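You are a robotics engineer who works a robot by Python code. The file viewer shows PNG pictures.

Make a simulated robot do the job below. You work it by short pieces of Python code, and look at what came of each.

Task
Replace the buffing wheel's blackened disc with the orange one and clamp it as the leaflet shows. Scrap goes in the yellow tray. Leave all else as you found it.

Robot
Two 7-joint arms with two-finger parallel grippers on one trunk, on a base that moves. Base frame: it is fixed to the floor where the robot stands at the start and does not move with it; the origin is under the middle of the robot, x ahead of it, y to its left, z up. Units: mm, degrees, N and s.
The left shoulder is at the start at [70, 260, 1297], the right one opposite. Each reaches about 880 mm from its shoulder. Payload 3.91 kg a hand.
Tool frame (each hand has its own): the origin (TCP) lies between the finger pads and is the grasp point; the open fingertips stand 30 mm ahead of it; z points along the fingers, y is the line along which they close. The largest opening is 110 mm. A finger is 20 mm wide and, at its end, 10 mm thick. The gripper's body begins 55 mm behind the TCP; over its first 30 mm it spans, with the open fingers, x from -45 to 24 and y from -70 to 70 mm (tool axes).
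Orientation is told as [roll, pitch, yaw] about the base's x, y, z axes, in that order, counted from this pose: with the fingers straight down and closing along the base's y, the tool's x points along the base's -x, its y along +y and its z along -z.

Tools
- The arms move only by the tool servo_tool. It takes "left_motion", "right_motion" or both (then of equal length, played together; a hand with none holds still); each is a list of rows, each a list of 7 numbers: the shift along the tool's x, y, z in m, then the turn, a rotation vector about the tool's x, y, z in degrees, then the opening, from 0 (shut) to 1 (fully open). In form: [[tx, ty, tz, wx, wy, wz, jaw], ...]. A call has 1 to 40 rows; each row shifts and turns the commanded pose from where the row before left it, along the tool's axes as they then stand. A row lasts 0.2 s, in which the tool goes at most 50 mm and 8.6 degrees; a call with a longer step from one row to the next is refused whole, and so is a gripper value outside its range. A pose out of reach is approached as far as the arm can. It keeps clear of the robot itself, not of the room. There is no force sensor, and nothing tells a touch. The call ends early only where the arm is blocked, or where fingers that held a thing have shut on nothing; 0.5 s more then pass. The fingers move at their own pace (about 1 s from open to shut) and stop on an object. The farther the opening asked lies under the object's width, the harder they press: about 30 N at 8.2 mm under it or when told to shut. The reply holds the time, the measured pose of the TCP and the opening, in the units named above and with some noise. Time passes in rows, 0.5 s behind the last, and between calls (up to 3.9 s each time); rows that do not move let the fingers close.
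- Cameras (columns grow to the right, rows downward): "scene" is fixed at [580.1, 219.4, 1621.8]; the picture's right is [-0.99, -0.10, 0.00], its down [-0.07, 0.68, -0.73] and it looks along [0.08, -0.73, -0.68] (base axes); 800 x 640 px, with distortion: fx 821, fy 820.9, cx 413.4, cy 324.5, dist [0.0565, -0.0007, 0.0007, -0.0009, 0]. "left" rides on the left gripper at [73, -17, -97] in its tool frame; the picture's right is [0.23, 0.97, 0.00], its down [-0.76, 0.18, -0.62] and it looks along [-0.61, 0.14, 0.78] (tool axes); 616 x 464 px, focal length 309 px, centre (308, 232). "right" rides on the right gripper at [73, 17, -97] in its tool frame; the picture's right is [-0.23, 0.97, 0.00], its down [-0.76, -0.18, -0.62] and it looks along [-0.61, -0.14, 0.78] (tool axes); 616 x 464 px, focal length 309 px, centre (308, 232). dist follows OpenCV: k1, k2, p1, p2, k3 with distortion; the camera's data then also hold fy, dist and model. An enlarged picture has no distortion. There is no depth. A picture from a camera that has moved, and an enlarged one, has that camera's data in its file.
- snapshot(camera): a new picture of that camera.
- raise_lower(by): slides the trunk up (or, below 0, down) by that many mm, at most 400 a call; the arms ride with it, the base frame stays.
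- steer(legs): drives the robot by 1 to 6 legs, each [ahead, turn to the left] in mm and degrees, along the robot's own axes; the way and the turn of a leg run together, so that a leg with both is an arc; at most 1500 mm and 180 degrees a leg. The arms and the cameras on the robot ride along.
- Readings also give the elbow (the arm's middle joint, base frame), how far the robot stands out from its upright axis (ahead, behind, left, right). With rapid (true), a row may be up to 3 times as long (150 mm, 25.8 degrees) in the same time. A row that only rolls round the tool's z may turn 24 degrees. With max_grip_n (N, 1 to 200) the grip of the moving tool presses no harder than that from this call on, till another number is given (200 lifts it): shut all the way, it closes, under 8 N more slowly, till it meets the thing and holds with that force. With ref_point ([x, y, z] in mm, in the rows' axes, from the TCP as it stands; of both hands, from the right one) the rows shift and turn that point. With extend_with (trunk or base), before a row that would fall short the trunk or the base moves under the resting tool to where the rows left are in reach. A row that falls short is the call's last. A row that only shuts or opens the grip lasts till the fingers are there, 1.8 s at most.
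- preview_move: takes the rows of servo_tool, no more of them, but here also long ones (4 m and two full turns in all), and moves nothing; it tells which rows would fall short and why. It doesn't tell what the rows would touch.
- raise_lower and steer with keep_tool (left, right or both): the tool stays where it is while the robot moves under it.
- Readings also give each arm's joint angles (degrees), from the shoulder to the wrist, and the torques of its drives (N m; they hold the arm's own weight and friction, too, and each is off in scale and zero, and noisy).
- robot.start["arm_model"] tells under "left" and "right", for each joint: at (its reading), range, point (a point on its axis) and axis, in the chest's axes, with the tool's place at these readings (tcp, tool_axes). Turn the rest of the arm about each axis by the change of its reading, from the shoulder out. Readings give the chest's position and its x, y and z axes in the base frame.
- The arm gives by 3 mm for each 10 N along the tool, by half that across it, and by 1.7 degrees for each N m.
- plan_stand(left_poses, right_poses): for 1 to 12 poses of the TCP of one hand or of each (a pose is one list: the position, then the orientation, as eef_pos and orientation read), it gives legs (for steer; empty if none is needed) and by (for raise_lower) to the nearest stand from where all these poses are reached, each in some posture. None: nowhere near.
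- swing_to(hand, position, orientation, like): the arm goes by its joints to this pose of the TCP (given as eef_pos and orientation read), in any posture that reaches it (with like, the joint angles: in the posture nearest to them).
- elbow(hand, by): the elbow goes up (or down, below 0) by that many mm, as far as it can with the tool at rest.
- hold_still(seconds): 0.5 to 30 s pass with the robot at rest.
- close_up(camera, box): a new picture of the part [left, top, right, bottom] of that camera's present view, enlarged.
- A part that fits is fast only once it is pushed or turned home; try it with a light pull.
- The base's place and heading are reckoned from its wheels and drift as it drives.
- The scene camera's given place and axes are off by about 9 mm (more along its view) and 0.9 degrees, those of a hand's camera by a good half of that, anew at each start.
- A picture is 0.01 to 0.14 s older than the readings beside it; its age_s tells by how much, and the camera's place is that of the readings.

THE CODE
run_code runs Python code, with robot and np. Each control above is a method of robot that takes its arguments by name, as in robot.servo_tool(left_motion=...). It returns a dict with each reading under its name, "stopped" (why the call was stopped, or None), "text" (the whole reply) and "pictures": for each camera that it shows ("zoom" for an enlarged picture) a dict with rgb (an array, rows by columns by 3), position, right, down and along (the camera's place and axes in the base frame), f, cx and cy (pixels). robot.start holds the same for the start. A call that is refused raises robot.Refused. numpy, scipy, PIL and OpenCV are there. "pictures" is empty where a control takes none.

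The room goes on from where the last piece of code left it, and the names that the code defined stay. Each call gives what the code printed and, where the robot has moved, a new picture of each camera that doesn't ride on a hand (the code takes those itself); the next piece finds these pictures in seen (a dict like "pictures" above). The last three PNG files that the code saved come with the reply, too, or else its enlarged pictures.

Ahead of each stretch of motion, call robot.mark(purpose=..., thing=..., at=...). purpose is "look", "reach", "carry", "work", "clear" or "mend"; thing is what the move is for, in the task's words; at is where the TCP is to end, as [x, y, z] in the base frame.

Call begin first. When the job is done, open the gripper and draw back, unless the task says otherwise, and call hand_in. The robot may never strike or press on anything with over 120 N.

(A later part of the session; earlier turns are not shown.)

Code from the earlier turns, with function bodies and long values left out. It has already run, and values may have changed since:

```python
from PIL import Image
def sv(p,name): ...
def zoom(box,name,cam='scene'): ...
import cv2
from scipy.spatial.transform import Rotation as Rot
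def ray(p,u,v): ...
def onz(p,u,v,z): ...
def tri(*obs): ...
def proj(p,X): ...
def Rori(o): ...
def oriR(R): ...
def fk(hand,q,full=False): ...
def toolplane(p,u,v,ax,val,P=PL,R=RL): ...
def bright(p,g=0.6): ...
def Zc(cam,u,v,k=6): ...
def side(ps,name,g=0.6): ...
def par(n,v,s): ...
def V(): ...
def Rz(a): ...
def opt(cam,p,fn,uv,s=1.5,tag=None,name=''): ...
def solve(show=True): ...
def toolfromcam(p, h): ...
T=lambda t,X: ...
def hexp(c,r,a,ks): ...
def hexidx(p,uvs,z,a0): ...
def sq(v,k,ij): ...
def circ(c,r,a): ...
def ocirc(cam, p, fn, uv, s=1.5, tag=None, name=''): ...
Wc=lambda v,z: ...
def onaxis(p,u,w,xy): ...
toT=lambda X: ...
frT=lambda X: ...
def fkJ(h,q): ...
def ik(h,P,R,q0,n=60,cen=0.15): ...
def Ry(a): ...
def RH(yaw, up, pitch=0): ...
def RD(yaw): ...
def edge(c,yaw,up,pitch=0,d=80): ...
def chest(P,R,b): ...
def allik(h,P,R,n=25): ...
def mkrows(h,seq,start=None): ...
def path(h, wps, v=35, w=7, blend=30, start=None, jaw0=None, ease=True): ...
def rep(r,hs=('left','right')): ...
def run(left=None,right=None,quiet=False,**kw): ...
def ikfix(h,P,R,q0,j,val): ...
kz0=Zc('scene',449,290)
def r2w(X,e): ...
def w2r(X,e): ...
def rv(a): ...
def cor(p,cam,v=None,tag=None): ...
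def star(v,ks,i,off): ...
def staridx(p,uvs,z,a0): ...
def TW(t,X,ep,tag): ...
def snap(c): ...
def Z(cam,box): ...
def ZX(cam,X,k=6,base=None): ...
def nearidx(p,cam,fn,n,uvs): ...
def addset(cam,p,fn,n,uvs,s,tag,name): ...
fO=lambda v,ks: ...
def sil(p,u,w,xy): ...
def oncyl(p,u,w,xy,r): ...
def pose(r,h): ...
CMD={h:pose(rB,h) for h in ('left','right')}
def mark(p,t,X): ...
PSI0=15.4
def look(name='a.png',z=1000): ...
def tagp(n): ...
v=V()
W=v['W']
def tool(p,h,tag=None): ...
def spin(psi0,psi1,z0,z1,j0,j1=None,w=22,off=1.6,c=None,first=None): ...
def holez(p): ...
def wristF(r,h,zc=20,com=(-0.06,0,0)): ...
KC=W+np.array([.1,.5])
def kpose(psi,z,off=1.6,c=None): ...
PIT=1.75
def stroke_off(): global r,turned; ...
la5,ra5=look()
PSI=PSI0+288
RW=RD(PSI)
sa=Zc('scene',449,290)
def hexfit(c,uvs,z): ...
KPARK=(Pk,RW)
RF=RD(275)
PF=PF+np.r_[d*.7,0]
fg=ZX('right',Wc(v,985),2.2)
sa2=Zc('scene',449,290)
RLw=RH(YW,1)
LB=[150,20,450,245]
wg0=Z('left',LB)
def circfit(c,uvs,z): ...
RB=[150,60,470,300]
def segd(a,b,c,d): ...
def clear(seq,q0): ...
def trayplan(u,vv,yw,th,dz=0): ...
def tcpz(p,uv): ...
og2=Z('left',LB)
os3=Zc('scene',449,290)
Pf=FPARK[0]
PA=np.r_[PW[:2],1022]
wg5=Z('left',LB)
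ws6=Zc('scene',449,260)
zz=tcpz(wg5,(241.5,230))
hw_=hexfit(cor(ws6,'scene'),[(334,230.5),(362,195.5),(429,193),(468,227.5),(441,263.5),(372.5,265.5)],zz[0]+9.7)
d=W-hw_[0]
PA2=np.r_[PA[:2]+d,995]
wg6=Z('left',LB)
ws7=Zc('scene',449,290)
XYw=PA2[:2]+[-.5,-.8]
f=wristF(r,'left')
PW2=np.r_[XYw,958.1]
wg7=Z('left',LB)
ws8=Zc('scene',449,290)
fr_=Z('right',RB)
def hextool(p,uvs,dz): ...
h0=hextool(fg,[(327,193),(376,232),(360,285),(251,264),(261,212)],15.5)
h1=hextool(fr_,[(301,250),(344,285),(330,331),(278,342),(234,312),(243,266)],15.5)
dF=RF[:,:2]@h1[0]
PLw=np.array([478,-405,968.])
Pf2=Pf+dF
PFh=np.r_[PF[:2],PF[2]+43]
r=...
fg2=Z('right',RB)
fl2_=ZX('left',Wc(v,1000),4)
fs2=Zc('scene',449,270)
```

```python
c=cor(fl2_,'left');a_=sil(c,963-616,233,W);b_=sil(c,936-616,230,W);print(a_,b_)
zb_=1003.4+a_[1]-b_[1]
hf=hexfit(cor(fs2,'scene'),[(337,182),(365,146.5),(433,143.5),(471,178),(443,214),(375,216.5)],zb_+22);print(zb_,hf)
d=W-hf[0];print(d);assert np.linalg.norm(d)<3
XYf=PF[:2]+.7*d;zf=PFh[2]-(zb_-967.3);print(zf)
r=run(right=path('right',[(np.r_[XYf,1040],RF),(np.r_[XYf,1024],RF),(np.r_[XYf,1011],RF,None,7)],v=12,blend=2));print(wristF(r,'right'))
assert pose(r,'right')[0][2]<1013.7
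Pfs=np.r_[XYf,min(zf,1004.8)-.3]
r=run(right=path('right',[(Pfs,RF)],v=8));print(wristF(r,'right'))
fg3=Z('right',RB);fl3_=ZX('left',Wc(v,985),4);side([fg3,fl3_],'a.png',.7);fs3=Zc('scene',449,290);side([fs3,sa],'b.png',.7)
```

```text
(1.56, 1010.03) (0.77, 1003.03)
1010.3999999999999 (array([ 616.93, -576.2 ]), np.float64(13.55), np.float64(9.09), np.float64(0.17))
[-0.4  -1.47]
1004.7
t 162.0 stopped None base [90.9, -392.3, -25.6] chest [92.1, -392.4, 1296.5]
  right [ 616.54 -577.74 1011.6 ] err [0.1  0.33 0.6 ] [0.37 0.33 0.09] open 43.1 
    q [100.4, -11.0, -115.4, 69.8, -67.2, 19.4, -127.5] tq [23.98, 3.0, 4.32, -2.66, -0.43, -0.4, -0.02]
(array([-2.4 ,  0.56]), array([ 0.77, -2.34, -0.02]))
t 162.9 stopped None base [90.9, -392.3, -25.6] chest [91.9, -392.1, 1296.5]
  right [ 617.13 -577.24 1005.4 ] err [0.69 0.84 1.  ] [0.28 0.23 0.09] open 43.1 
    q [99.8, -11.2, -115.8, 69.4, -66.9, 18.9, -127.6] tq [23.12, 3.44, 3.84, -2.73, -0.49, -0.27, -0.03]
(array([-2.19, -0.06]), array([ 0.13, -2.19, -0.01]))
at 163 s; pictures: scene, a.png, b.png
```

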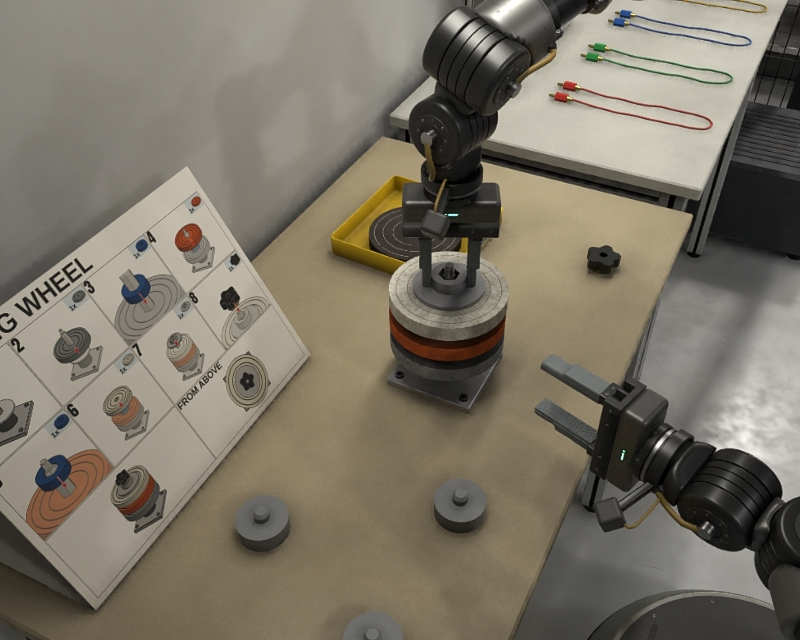

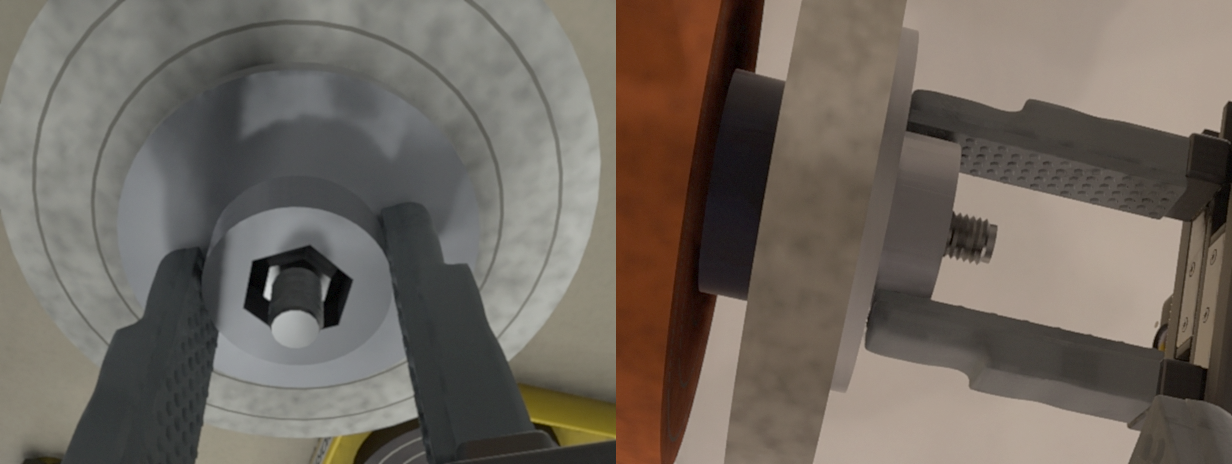

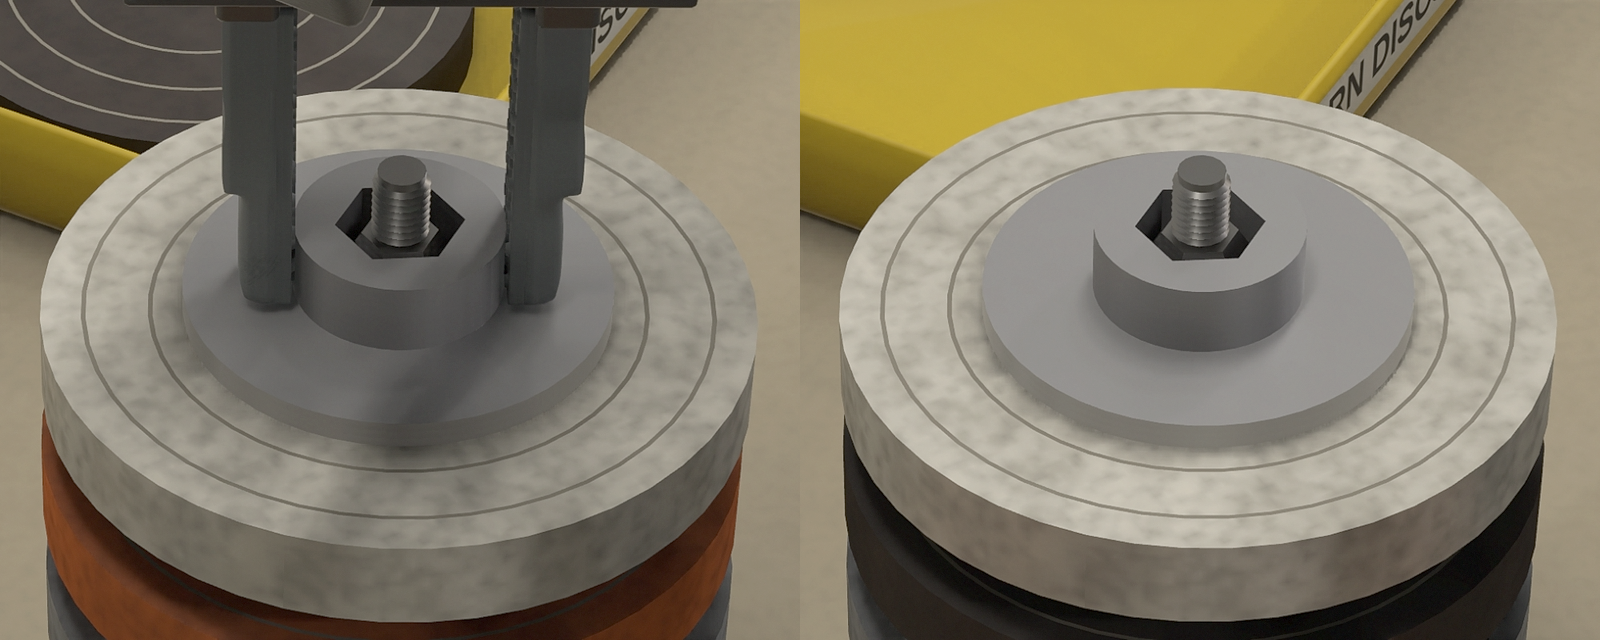

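```python
mark('clear','flange of the buffing wheel',Pfs+[0,0,50])
r=run(right=[(Pfs,RF,70/110)],quiet=True)
Pk=KPARK[0]
s=path('right',[(Pfs+[0,0,52],RF,None,30),(np.r_[Pk[:2]*.6+PF[:2]*.4,1040],RD(290)),(Pk+[0,0,60],RW),(Pk,RW,None,22)],v=42,blend=22)
pv=robot.preview_move(right_motion=mkrows('right',s))['text'];print(pv);assert pv.startswith('every')
mark('reach','star knob of the buffing wheel',Pk)
r=run(right=s)
kg0=Z('right',RB);side([kg0,ra5],'a.png',.55);fs4=Zc('scene',449,290);side([fs4,sa],'b.png',.7)
```

```text
every row is in reach
t 167.4 stopped None base [90.9, -392.3, -25.6] chest [91.8, -392.0, 1296.4]
  right [ 393.04 -827.66  853.8 ] err [ 2.1   0.65 -0.9 ] [-0.17  0.25  0.19] open 70.2 
    q [88.3, 34.4, -129.0, 107.3, -51.9, -12.4, -169.1] tq [20.02, 0.96, 4.88, 1.79, 0.08, -0.1, 0.0]
at 167 s; pictures: scene, a.png, b.png
```

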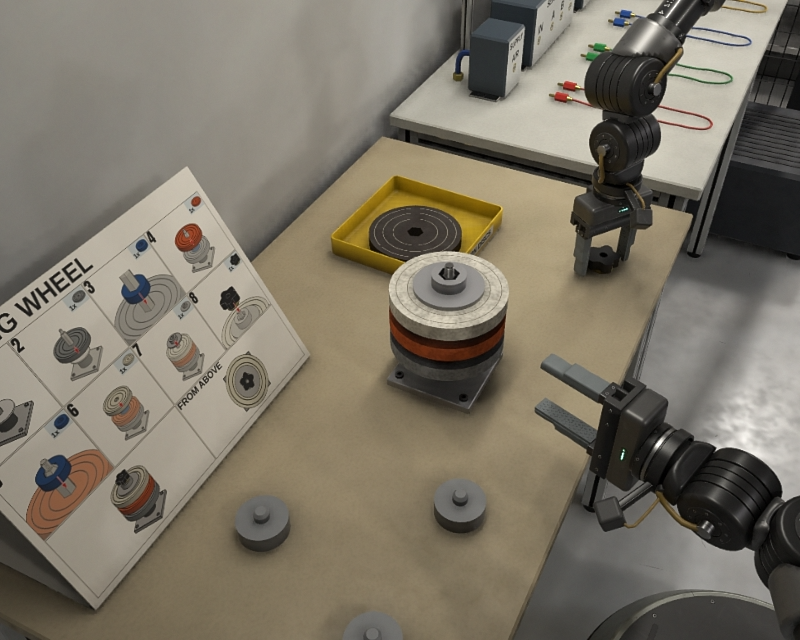

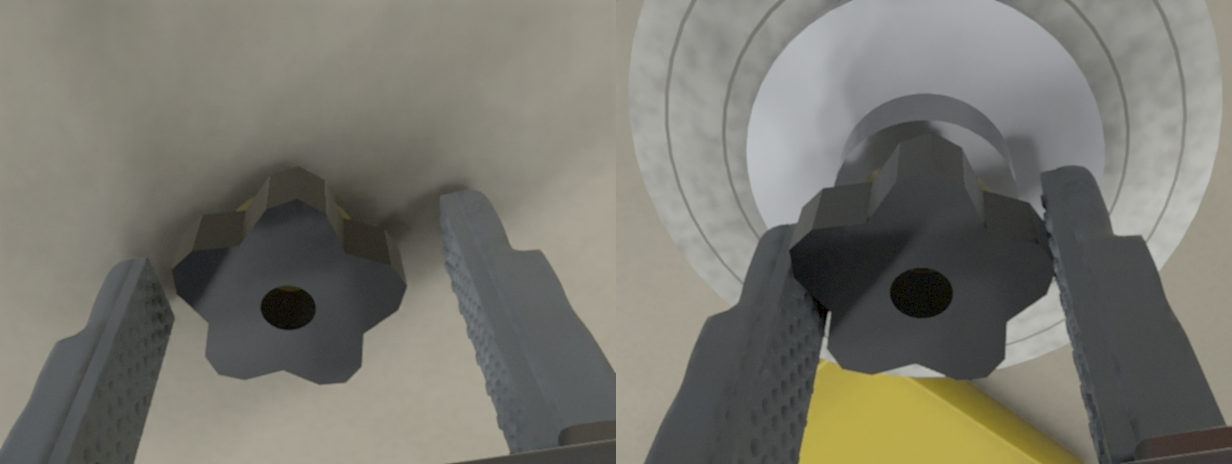

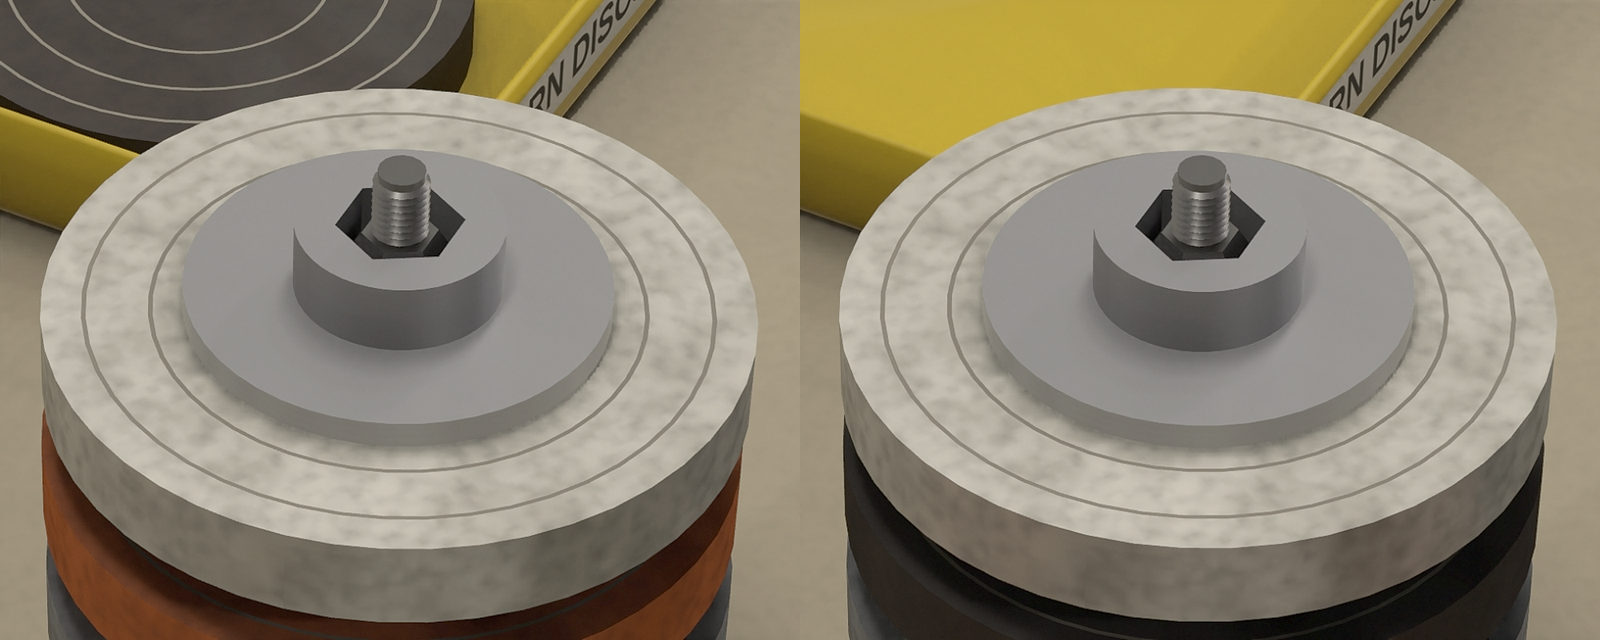

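```python
def knobtool(p,uv,dz=10.7):
    Pt,Rt=tool(p,'right');return toolplane(cor(p,'right'),*uv,2,dz,Pt,Rt)[:2]
k0=knobtool(ra5,(921.5-616,292.5));k1_=knobtool(kg0,(288,307.5));print(k0,k1_)
Pk2=Pk+RW[:,:2]@(k1_-k0);assert np.linalg.norm(k1_-k0)<3
r=run(right=[(Pk2,RW,62/110),(Pk2,RW,0)]);assert 47<r['right_opening']<52
Ph,_=kpose(PSI,1043.5)
mark('carry','star knob of the buffing wheel',kpose(PSI,1031)[0])
r=run(right=path('right',[(Pk2+[0,0,50],RW,None,30),(np.r_[Pk2[:2]*.6+Ph[:2]*.4,1058],RW),(Ph+[0,0,14],RW),(Ph,RW,None,12)],v=42,blend=25))
kg1=Z('right',RB);kl1=ZX('left',Wc(v,1005),6);side([kg1,kl1],'a.png',.6);ks1=Zc('scene',449,290);side([ks1],'b.png',.6);print(holez(ks1))
```

```text
[-0.45 -1.57] [ 0.58 -1.85]
t 168.6 stopped None base [90.9, -392.3, -25.6] chest [91.7, -392.0, 1296.4]
  right [ 391.56 -829.08  856.6 ] err [ 1.41 -1.48  1.9 ] [-0.25  0.2   0.09] open 49.3 
    q [88.4, 34.5, -129.0, 107.7, -52.1, -12.6, -168.9] tq [20.25, 0.33, 4.9, 1.8, -0.06, -0.09, 0.05]
t 172.0 stopped None base [90.9, -392.3, -25.6] chest [92.4, -392.7, 1296.3]
  right [ 619.12 -576.61 1044.3 ] err [0.95 0.01 0.8 ] [-0.11  0.17  0.09] open 49.3 
    q [105.7, -12.1, -117.3, 70.8, -65.7, 24.4, -153.8] tq [24.08, 3.6, 5.12, -2.24, 0.06, -0.1, 0.07]
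(1033.73, 393, 50.9, 0.97)
at 172 s; pictures: scene, a.png, b.png
```

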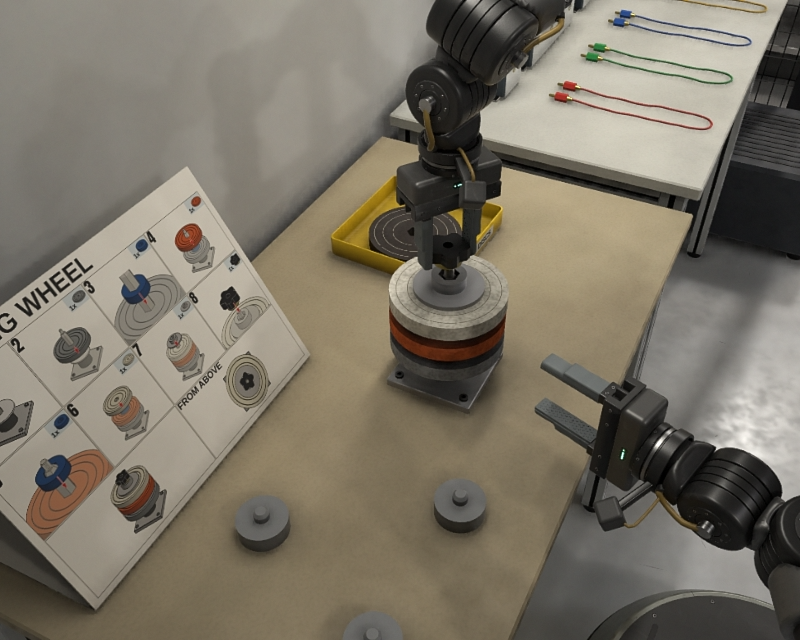

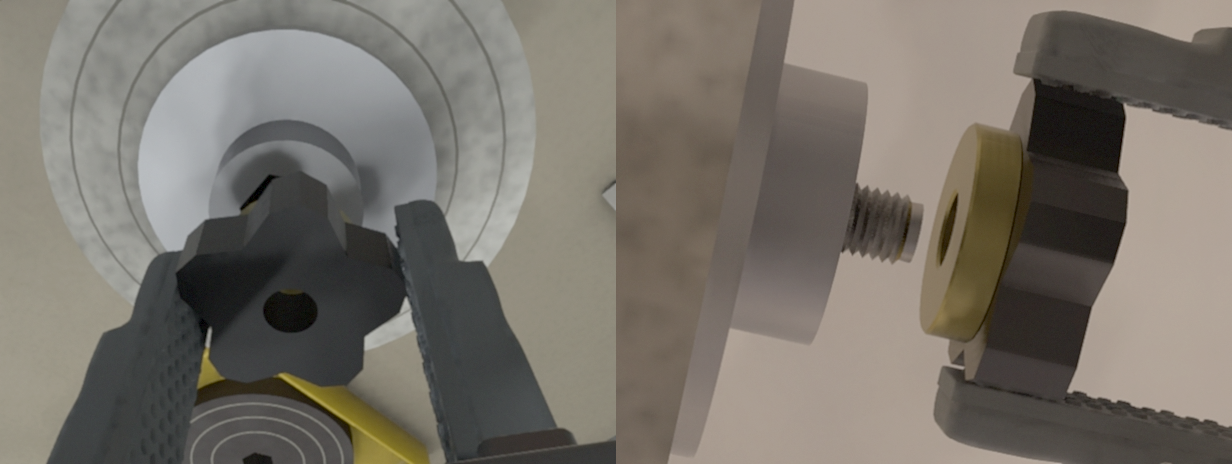

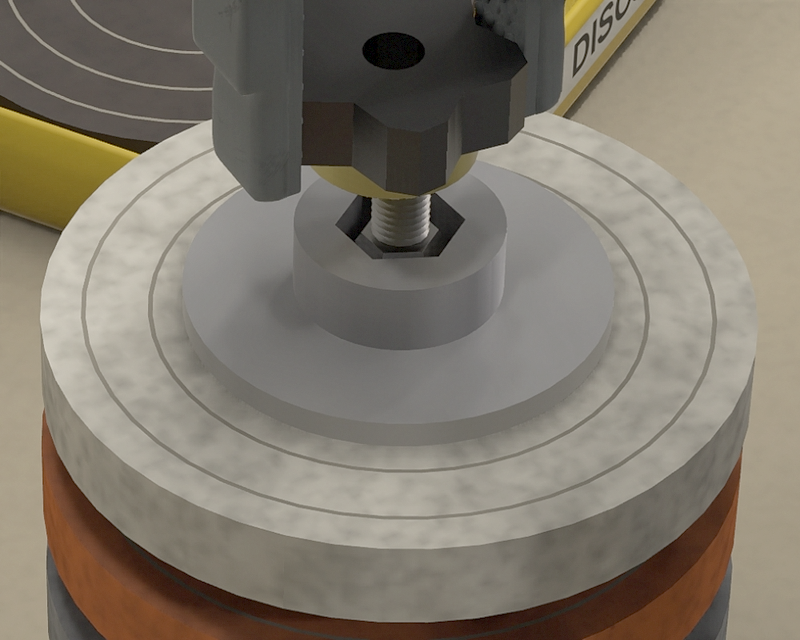

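```python
c=cor(kl1,'left');a_=sil(c,947.5-616,229,W);b_=sil(c,916.5-616,233,W);print(a_,b_,[sil(c,u-616,w,W) for u,w in [(995,126),(950,339),(840,75),(790,340)]])
zb_=1003.4+a_[1]-b_[1]
cs=cor(ks1,'scene');ref=onz(cs,403.5,131.8,1013.35)[:2]
print(zb_,onz(cs,393.5,50.9,zb_+24)[:2]-ref)
dl=ray(c,330,229)[1][:2];dl/=np.linalg.norm(dl);nl=np.array([-dl[1],dl[0]])
ds=ray(cs,393.5,51)[1][:2];ds/=np.linalg.norm(ds);ns=np.array([-ds[1],ds[0]])
off=np.linalg.solve(np.array([nl,ns]),[a_[0]-b_[0],sil(cs,393.5,50.9,W)[0]-sil(cs,403.5,131.8,W)[0]]);print(off)
print(knobtool(kg1,(290.5,310.5)))
```

```text
(1.17, 1008.72) (-0.61, 1003.66) [(19.1, 1012.44), (-16.6, 1013.41), (21.18, 985.12), (-22.6, 986.16)]
1008.4599999999999 [ 2.68 -1.51]
[ 2.64 -0.95]
[-0.34 -1.51]
at 172 s; pictures: none, as the robot has not moved
```

```python
KC=KC+np.array([-2.55,1.15])
P1=kpose(PSI,1041.5)[0];P2=kpose(PSI,1039)[0]
r=run(right=[(P1,RW,0),(P2,RW,0)]);print(wristF(r,'right'))
kl2=ZX('left',Wc(v,1005),6);side([kl2],'a.png',.6);ks2=Zc('scene',449,290);side([ks2],'b.png',.6);print(holez(ks2))
```

```text
t 172.7 stopped None base [90.9, -392.3, -25.6] chest [92.4, -391.8, 1296.9]
  right [ 615.32 -575.86 1041.  ] err [-0.31 -0.38  2.  ] [-0.19  0.11  0.09] open 49.3 
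    q [105.3, -11.7, -117.1, 72.1, -65.5, 23.4, -153.1] tq [24.1, 3.76, 5.46, -2.46, 0.02, -0.12, 0.05]
(array([-0.48,  0.32]), array([ 0.53, -0.22, -0.  ]))
(1028.59, 409, 71.9, 0.97)
at 173 s; pictures: scene, a.png, b.png
```

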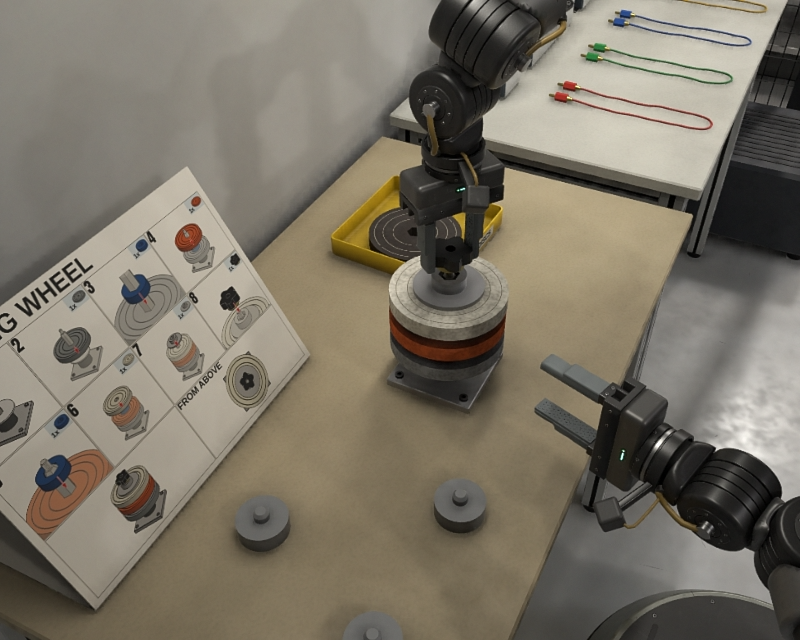

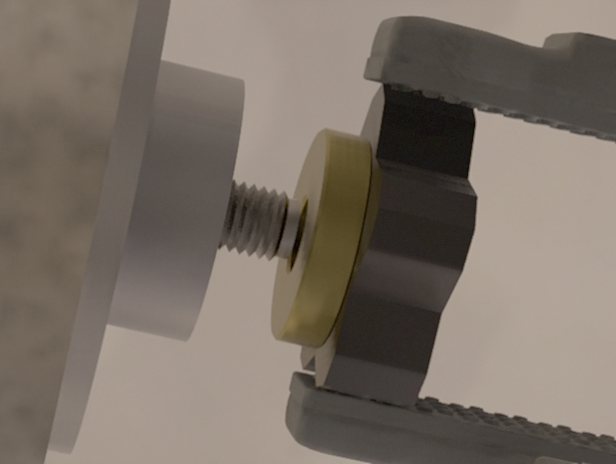

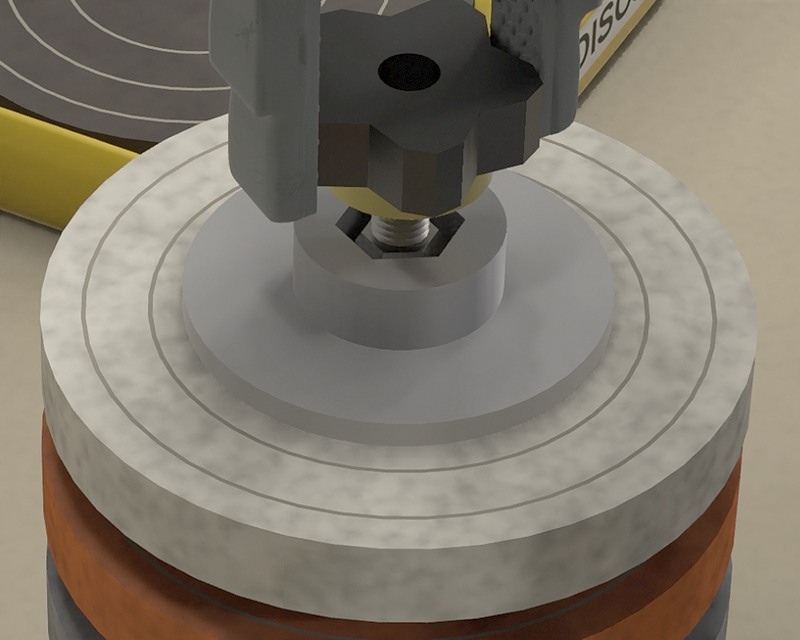

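```python
KC=KC+np.array([.6,.1])
r=run(right=[(kpose(PSI,z)[0],RW,0) for z in (1037.5,1034,1030.5)]);print(wristF(r,'right'))
ks3=Zc('scene',449,290);h=holez(ks3);print(h)
assert h[0]<1022.3
mark('work','star knob of the buffing wheel',kpose(PSI0,1029)[0])
r=run(right=spin(PSI,PSI0,1030.5,1029.1,0,w=22,first=3));print(wristF(r,'right'))
kl3=ZX('left',Wc(v,1000),6);kg3=Z('right',RB);side([kl3,kg3],'a.png',.6);ks4=Zc('scene',449,290);side([ks3,ks4],'b.png',.6);print(holez(ks4))
```

```text
t 173.6 stopped None base [90.9, -392.3, -25.6] chest [92.0, -392.0, 1297.0]
  right [ 616.71 -575.44 1032.5 ] err [ 0.48 -0.07  2.  ] [-0.25  0.2   0.09] open 49.3 
    q [104.4, -12.1, -117.7, 71.2, -65.1, 23.1, -153.4] tq [22.44, 3.86, 4.24, -2.75, 0.13, -0.35, -0.01]
(array([-1.28,  1.18]), array([ 1.68, -0.41, -0.01]))
(1021.3, 403, 100.7, 0.97)
t 177.0 stopped None base [90.8, -392.3, -25.6] chest [91.3, -392.2, 1297.4]
  right [ 614.34 -577.57 1032.1 ] err [-0.3 -3.3  3. ] [-0.25  0.14  0.19] open 49.3 
    q [100.8, -10.9, -111.5, 69.6, -71.8, 18.1, 130.9] tq [22.24, 0.08, 6.89, -2.35, 1.59, -0.19, 0.03]
(array([-4.93,  3.07]), array([ 3.91,  4.29, -0.04]))
(1019.36, 388, 107.9, 0.15)
at 177 s; pictures: scene, a.png, b.png
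```

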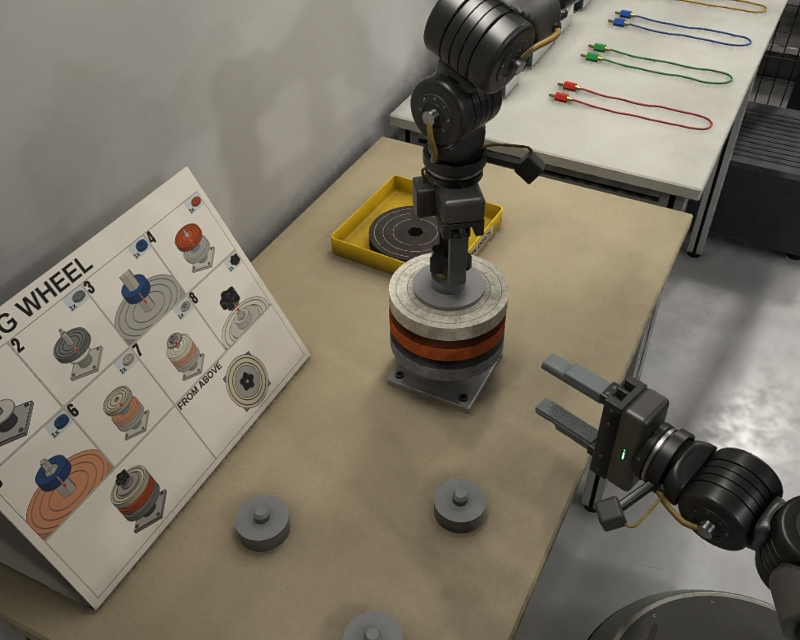

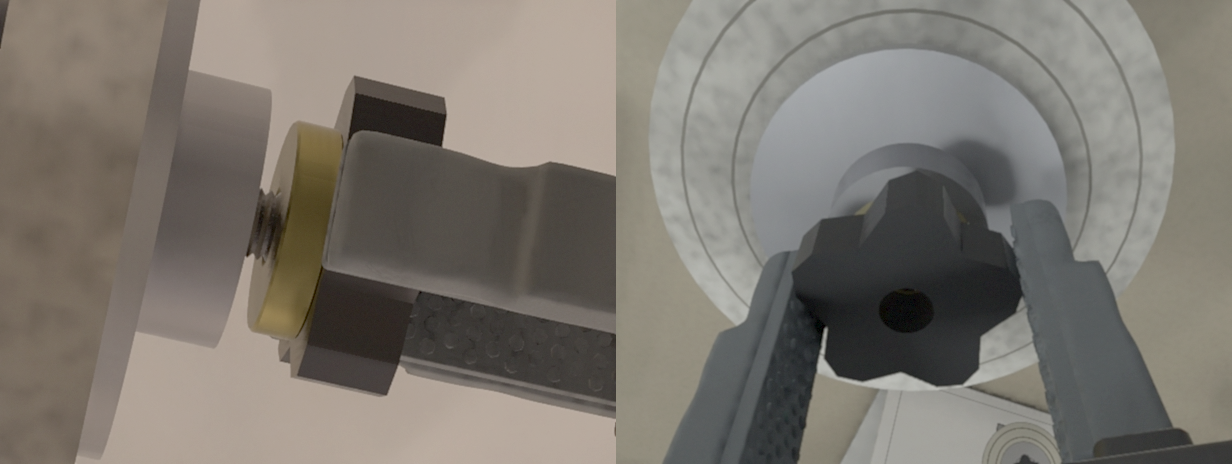

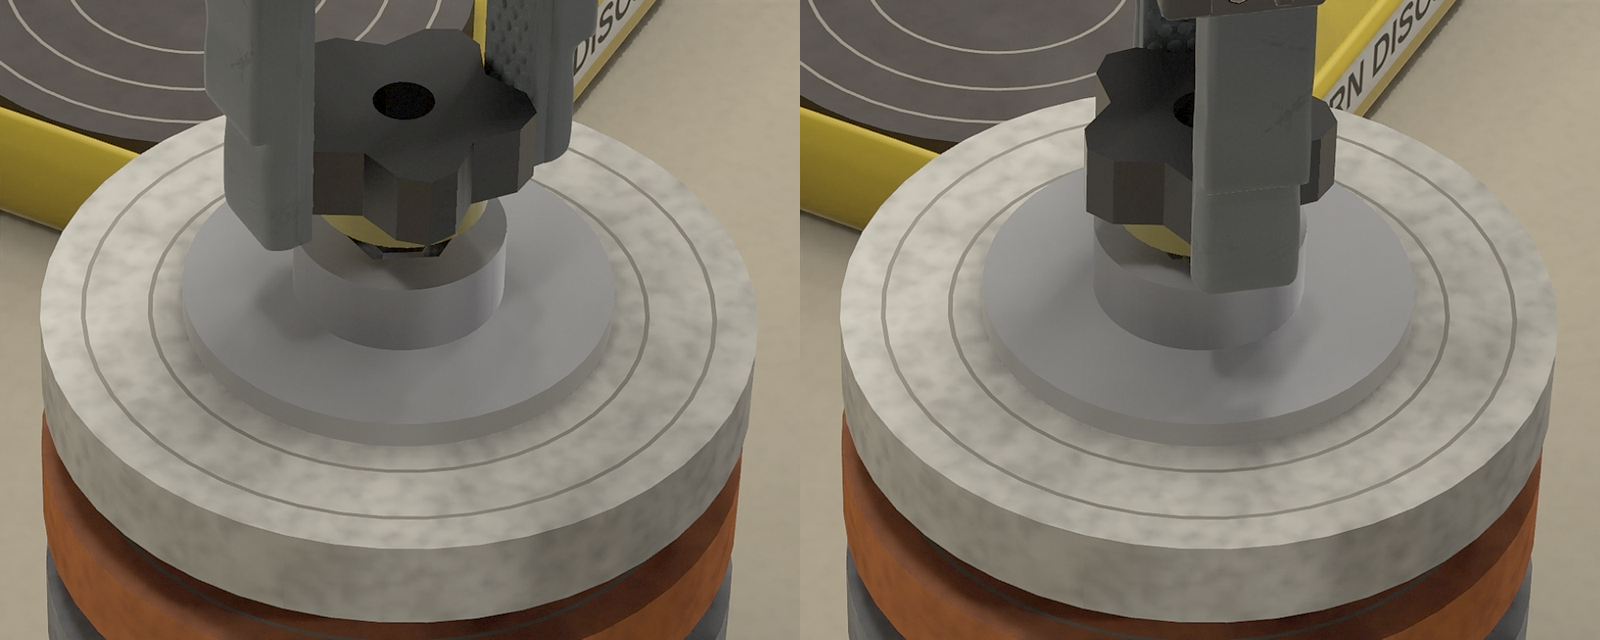

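```python
KC=KC+np.array([-.5,-.6]);zk_now=1019.9;jo=68/110
def stroke_on():
    global zk_now,r
    P,R=CMD['right'];z0=zk_now+10.2
    mark('work','star knob of the buffing wheel',kpose(PSI0,z0-1.4)[0])
    s=[(P,R,jo)]+spin(PSI0,PSI,P[2],z0,jo,w=23.5)
    s+=[(*s[-1][:2],jo),(*s[-1][:2],0)]+spin(PSI,PSI0,z0,z0-1.4,0,w=23.5)
    r=run(right=s);zk_now-=1.4;print(zk_now,wristF(r,'right'))
    return Zc('scene',449,290)
ks=[]
for i in range(4):
    ks.append(stroke_on())
    if abs(r['right_joint torques'][6])>.3: break
Image.fromarray(np.hstack([bright(p,.6)[20:360,250:560] for p in [ks4]+ks+[kz0]])).save('b.png')
kl4=ZX('left',Wc(v,1000),6);kg4=Z('right',RB);side([kl4,kg4],'a.png',.6)
```

```text
t 184.8 stopped None base [90.8, -392.3, -25.6] chest [91.6, -391.9, 1296.8]
  right [ 613.64 -577.78 1028.7 ] err [-0.49 -2.91  0.  ] [ 0.04  0.22 -0.11] open 49.3 
    q [99.8, -10.4, -109.8, 69.4, -73.1, 16.8, 130.4] tq [22.98, 1.44, 6.65, -1.5, 0.94, 0.02, 0.07]
1018.5 (array([-2.51,  2.26]), array([ 1.82,  2.84, -0.  ]))
t 192.6 stopped None base [90.8, -392.3, -25.6] chest [92.6, -393.1, 1297.6]
  right [ 614.61 -575.77 1028.3 ] err [ 0.48 -0.89  1.  ] [-0.05  0.19  0.19] open 49.2 
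    q [101.2, -10.8, -112.5, 70.3, -70.6, 18.7, 131.7] tq [23.78, 0.09, 6.62, -1.62, 1.05, 0.16, 0.1]
1017.1 (array([-2.33,  3.1 ]), array([ 1.41,  3.61, -0.02]))
t 200.4 stopped None base [90.9, -392.3, -25.6] chest [92.3, -393.2, 1297.2]
  right [ 613.62 -576.68 1027.5 ] err [-0.51 -1.81  1.6 ] [ 0.11  0.34 -0.21] open 49.2 
    q [100.9, -10.7, -112.1, 70.2, -70.8, 18.4, 131.8] tq [22.61, 1.14, 7.11, -1.15, 1.43, 0.05, 0.06]
1015.7 (array([-3.69,  3.62]), array([ 2.6 ,  4.47, -0.01]))
t 208.5 stopped None base [90.9, -392.3, -25.6] chest [91.1, -394.0, 1297.4]
  right [ 615.02 -575.96 1025.9 ] err [ 0.89 -1.09  1.4 ] [-0.15  0.17  0.19] open 49.2 
    q [100.0, -10.6, -110.9, 69.5, -72.1, 17.2, 130.7] tq [22.95, -0.62, 6.72, -1.55, 1.0, 0.17, 0.17]
1014.3000000000001 (array([-2.2 ,  2.96]), array([ 1.33,  3.44, -0.01]))
at 208 s; pictures: scene, b.png, a.png
```

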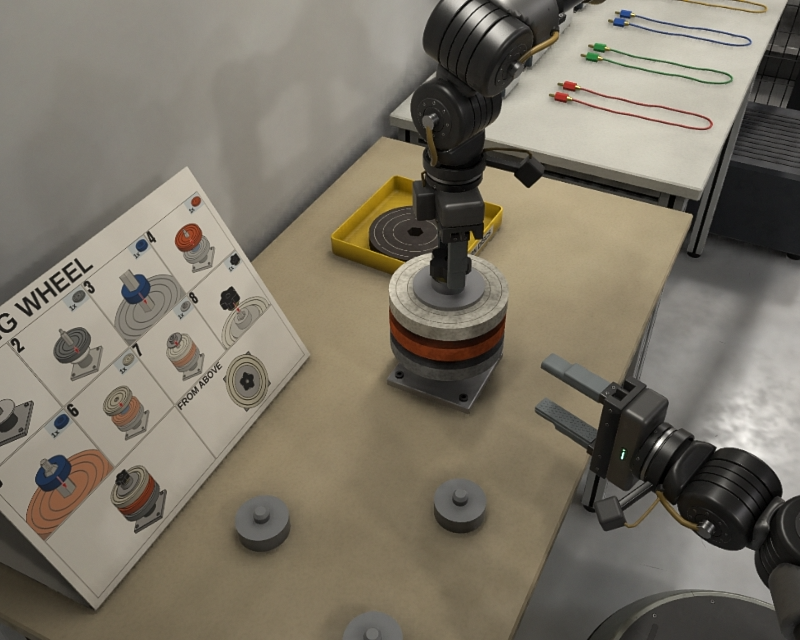

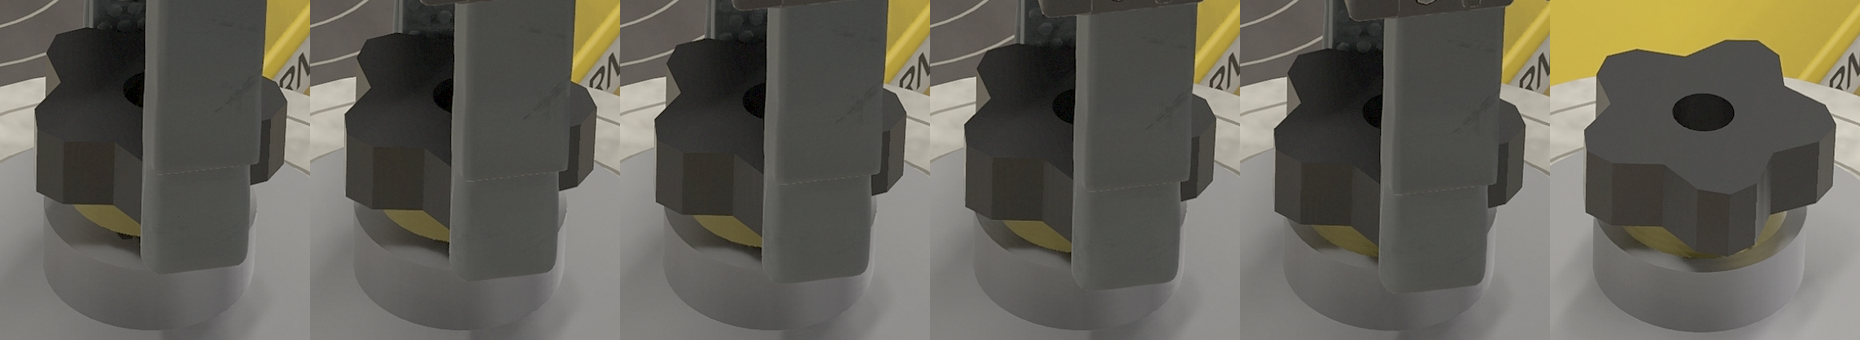

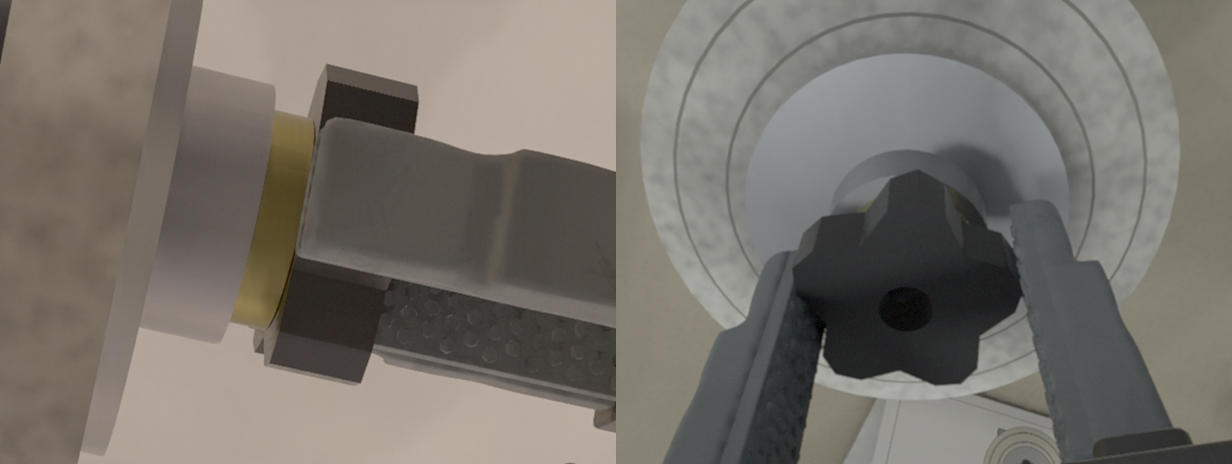

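```python
KC=KC+np.array([-.2,-.5])
P,R=CMD['right'];z0=zk_now+9.5
mark('work','star knob of the buffing wheel',kpose(PSI-180,z0-.9)[0])
s=[(P,R,jo)]+spin(PSI0,PSI,P[2],z0,jo,w=23.5);s+=[(*s[-1][:2],jo),(*s[-1][:2],0)]
r=run(right=s);print(wristF(r,'right'))
h=holez(Zc('scene',449,290));rem=(h[0]-1013.3)/PIT*360;print(h,rem)
psi=PSI;zc=z0
def turn(a,w):
    global psi,zc,r
    r=run(right=spin(psi,psi-a,zc,zc-a/360*PIT,0,w=w,first=1.5 if a>30 else 1),quiet=True);psi-=a;zc-=a/360*PIT
    e=Rot.from_matrix(pose(r,'right')[1]@CMD['right'][1].T).as_rotvec(degrees=True)[2];k=Zc('scene',449,290)
    print('turned',round(PSI-psi),'lag',round(e,1),'tq7',r['right_joint torques'][6],'open',r['right_opening'],holez(k));return e,r['right_joint torques'][6],k
e,tq,k=turn(max(rem-25,20),20)
if tq<.8: e,tq,k=turn(25,10)
side([k],'b.png',.6);side([ZX('left',Wc(v,1000),6),Z('right',RB)],'a.png',.6)
```

```text
t 213.3 stopped None base [90.9, -392.3, -25.6] chest [91.9, -392.4, 1297.4]
  right [ 617.11 -575.24 1025.6 ] err [1.58 1.24 1.8 ] [0.08 0.06 0.09] open 48.7 
    q [108.0, -13.8, -126.8, 74.5, -53.7, 27.2, -146.9] tq [22.68, 4.88, 3.44, -2.52, -0.58, 0.25, -0.02]
(array([-0.2 , -2.49]), array([-1.96, -1.55, -0.  ]))
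(1013.35, 403, 131.9, 0.98) 10.285714285728318
turned 20 lag 1.1 tq7 0.52 open 48.7 (1013.3, 403, 132.1, 0.99)
turned 45 lag 1.9 tq7 0.92 open 49.2 (1013.23, 403, 132.4, 0.99)
at 215 s; pictures: scene, b.png, a.png
```

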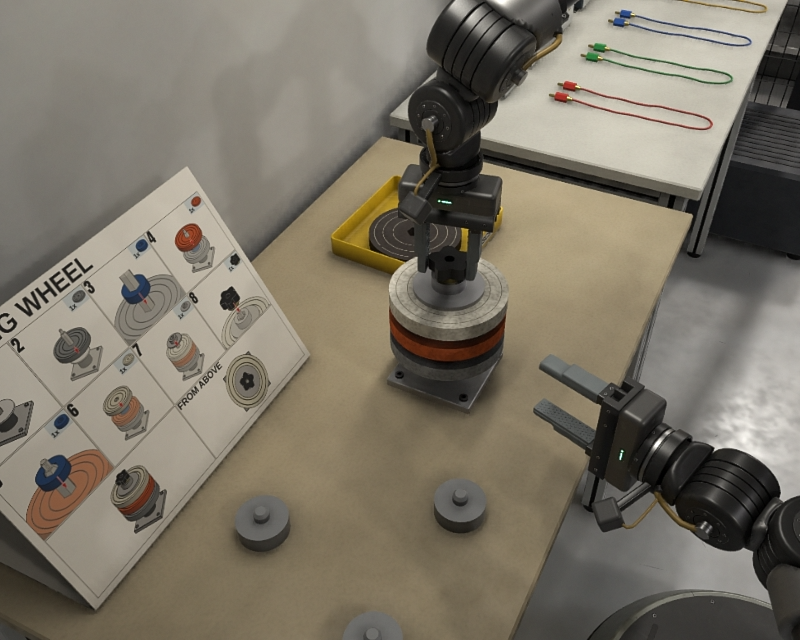

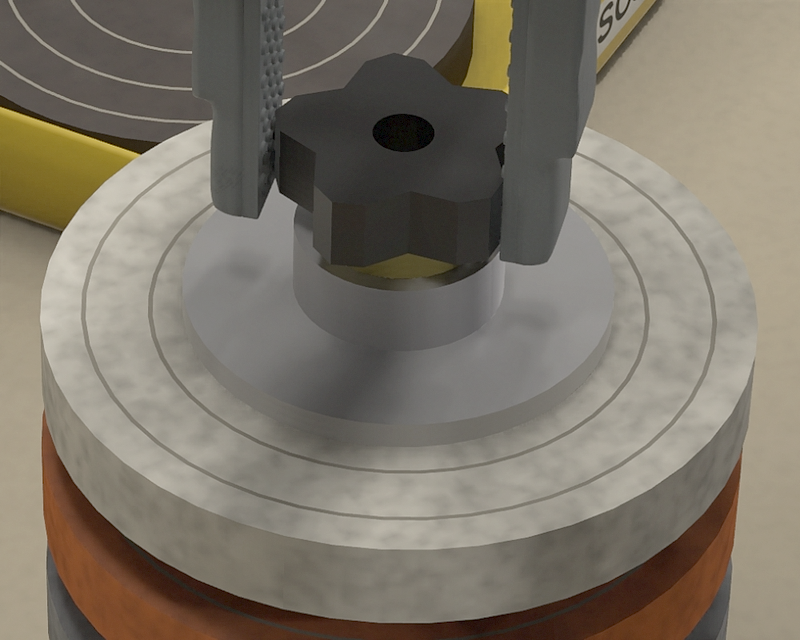

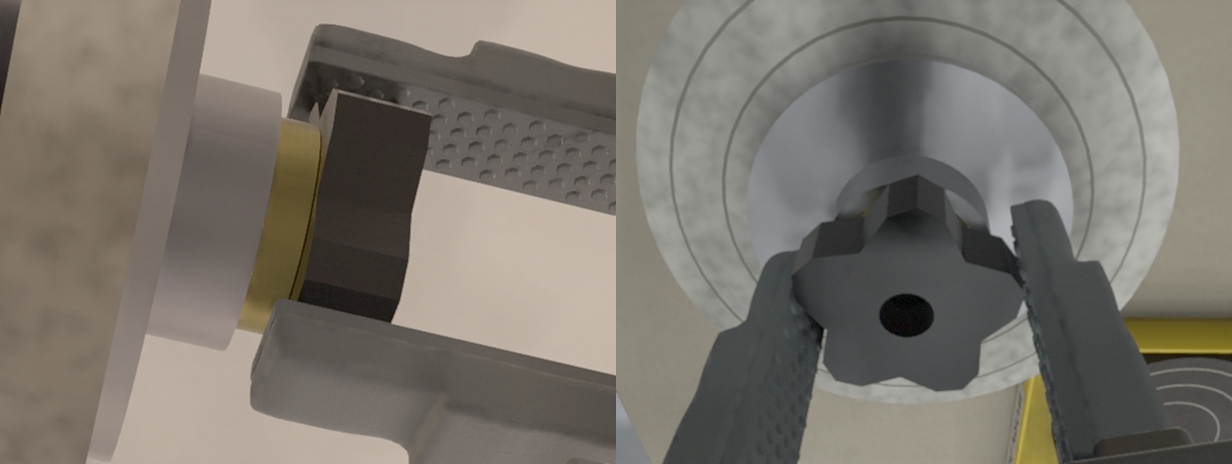

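```python
e,tq,k1_=turn(22,8)
side([k,k1_],'b.png',.6);side([ZX('left',Wc(v,1000),6),Z('right',RB)],'a.png',.6)
def g_(p): return np.log(cv2.GaussianBlur(np.asarray(p['rgb']).astype(np.float32).mean(2),(0,0),1)+8)
tm=g_(ks4)[105:160,278:310]
for p in [ks4]+ks+[kz0]:
    m=cv2.matchTemplate(g_(p)[90:220,270:320],tm,cv2.TM_CCOEFF_NORMED);print(np.unravel_index(m.argmax(),m.shape),m.max())
```

```text
turned 67 lag 1.0 tq7 0.64 open 50.2 (1013.27, 403, 132.3, 0.99)
(np.int64(15), np.int64(8)) 1.0
(np.int64(21), np.int64(8)) 0.99463046
(np.int64(26), np.int64(8)) 0.99479467
(np.int64(31), np.int64(8)) 0.99105376
(np.int64(36), np.int64(7)) 0.9868751
(np.int64(37), np.int64(7)) 0.9797683
at 216 s; pictures: scene, b.png, a.png
```

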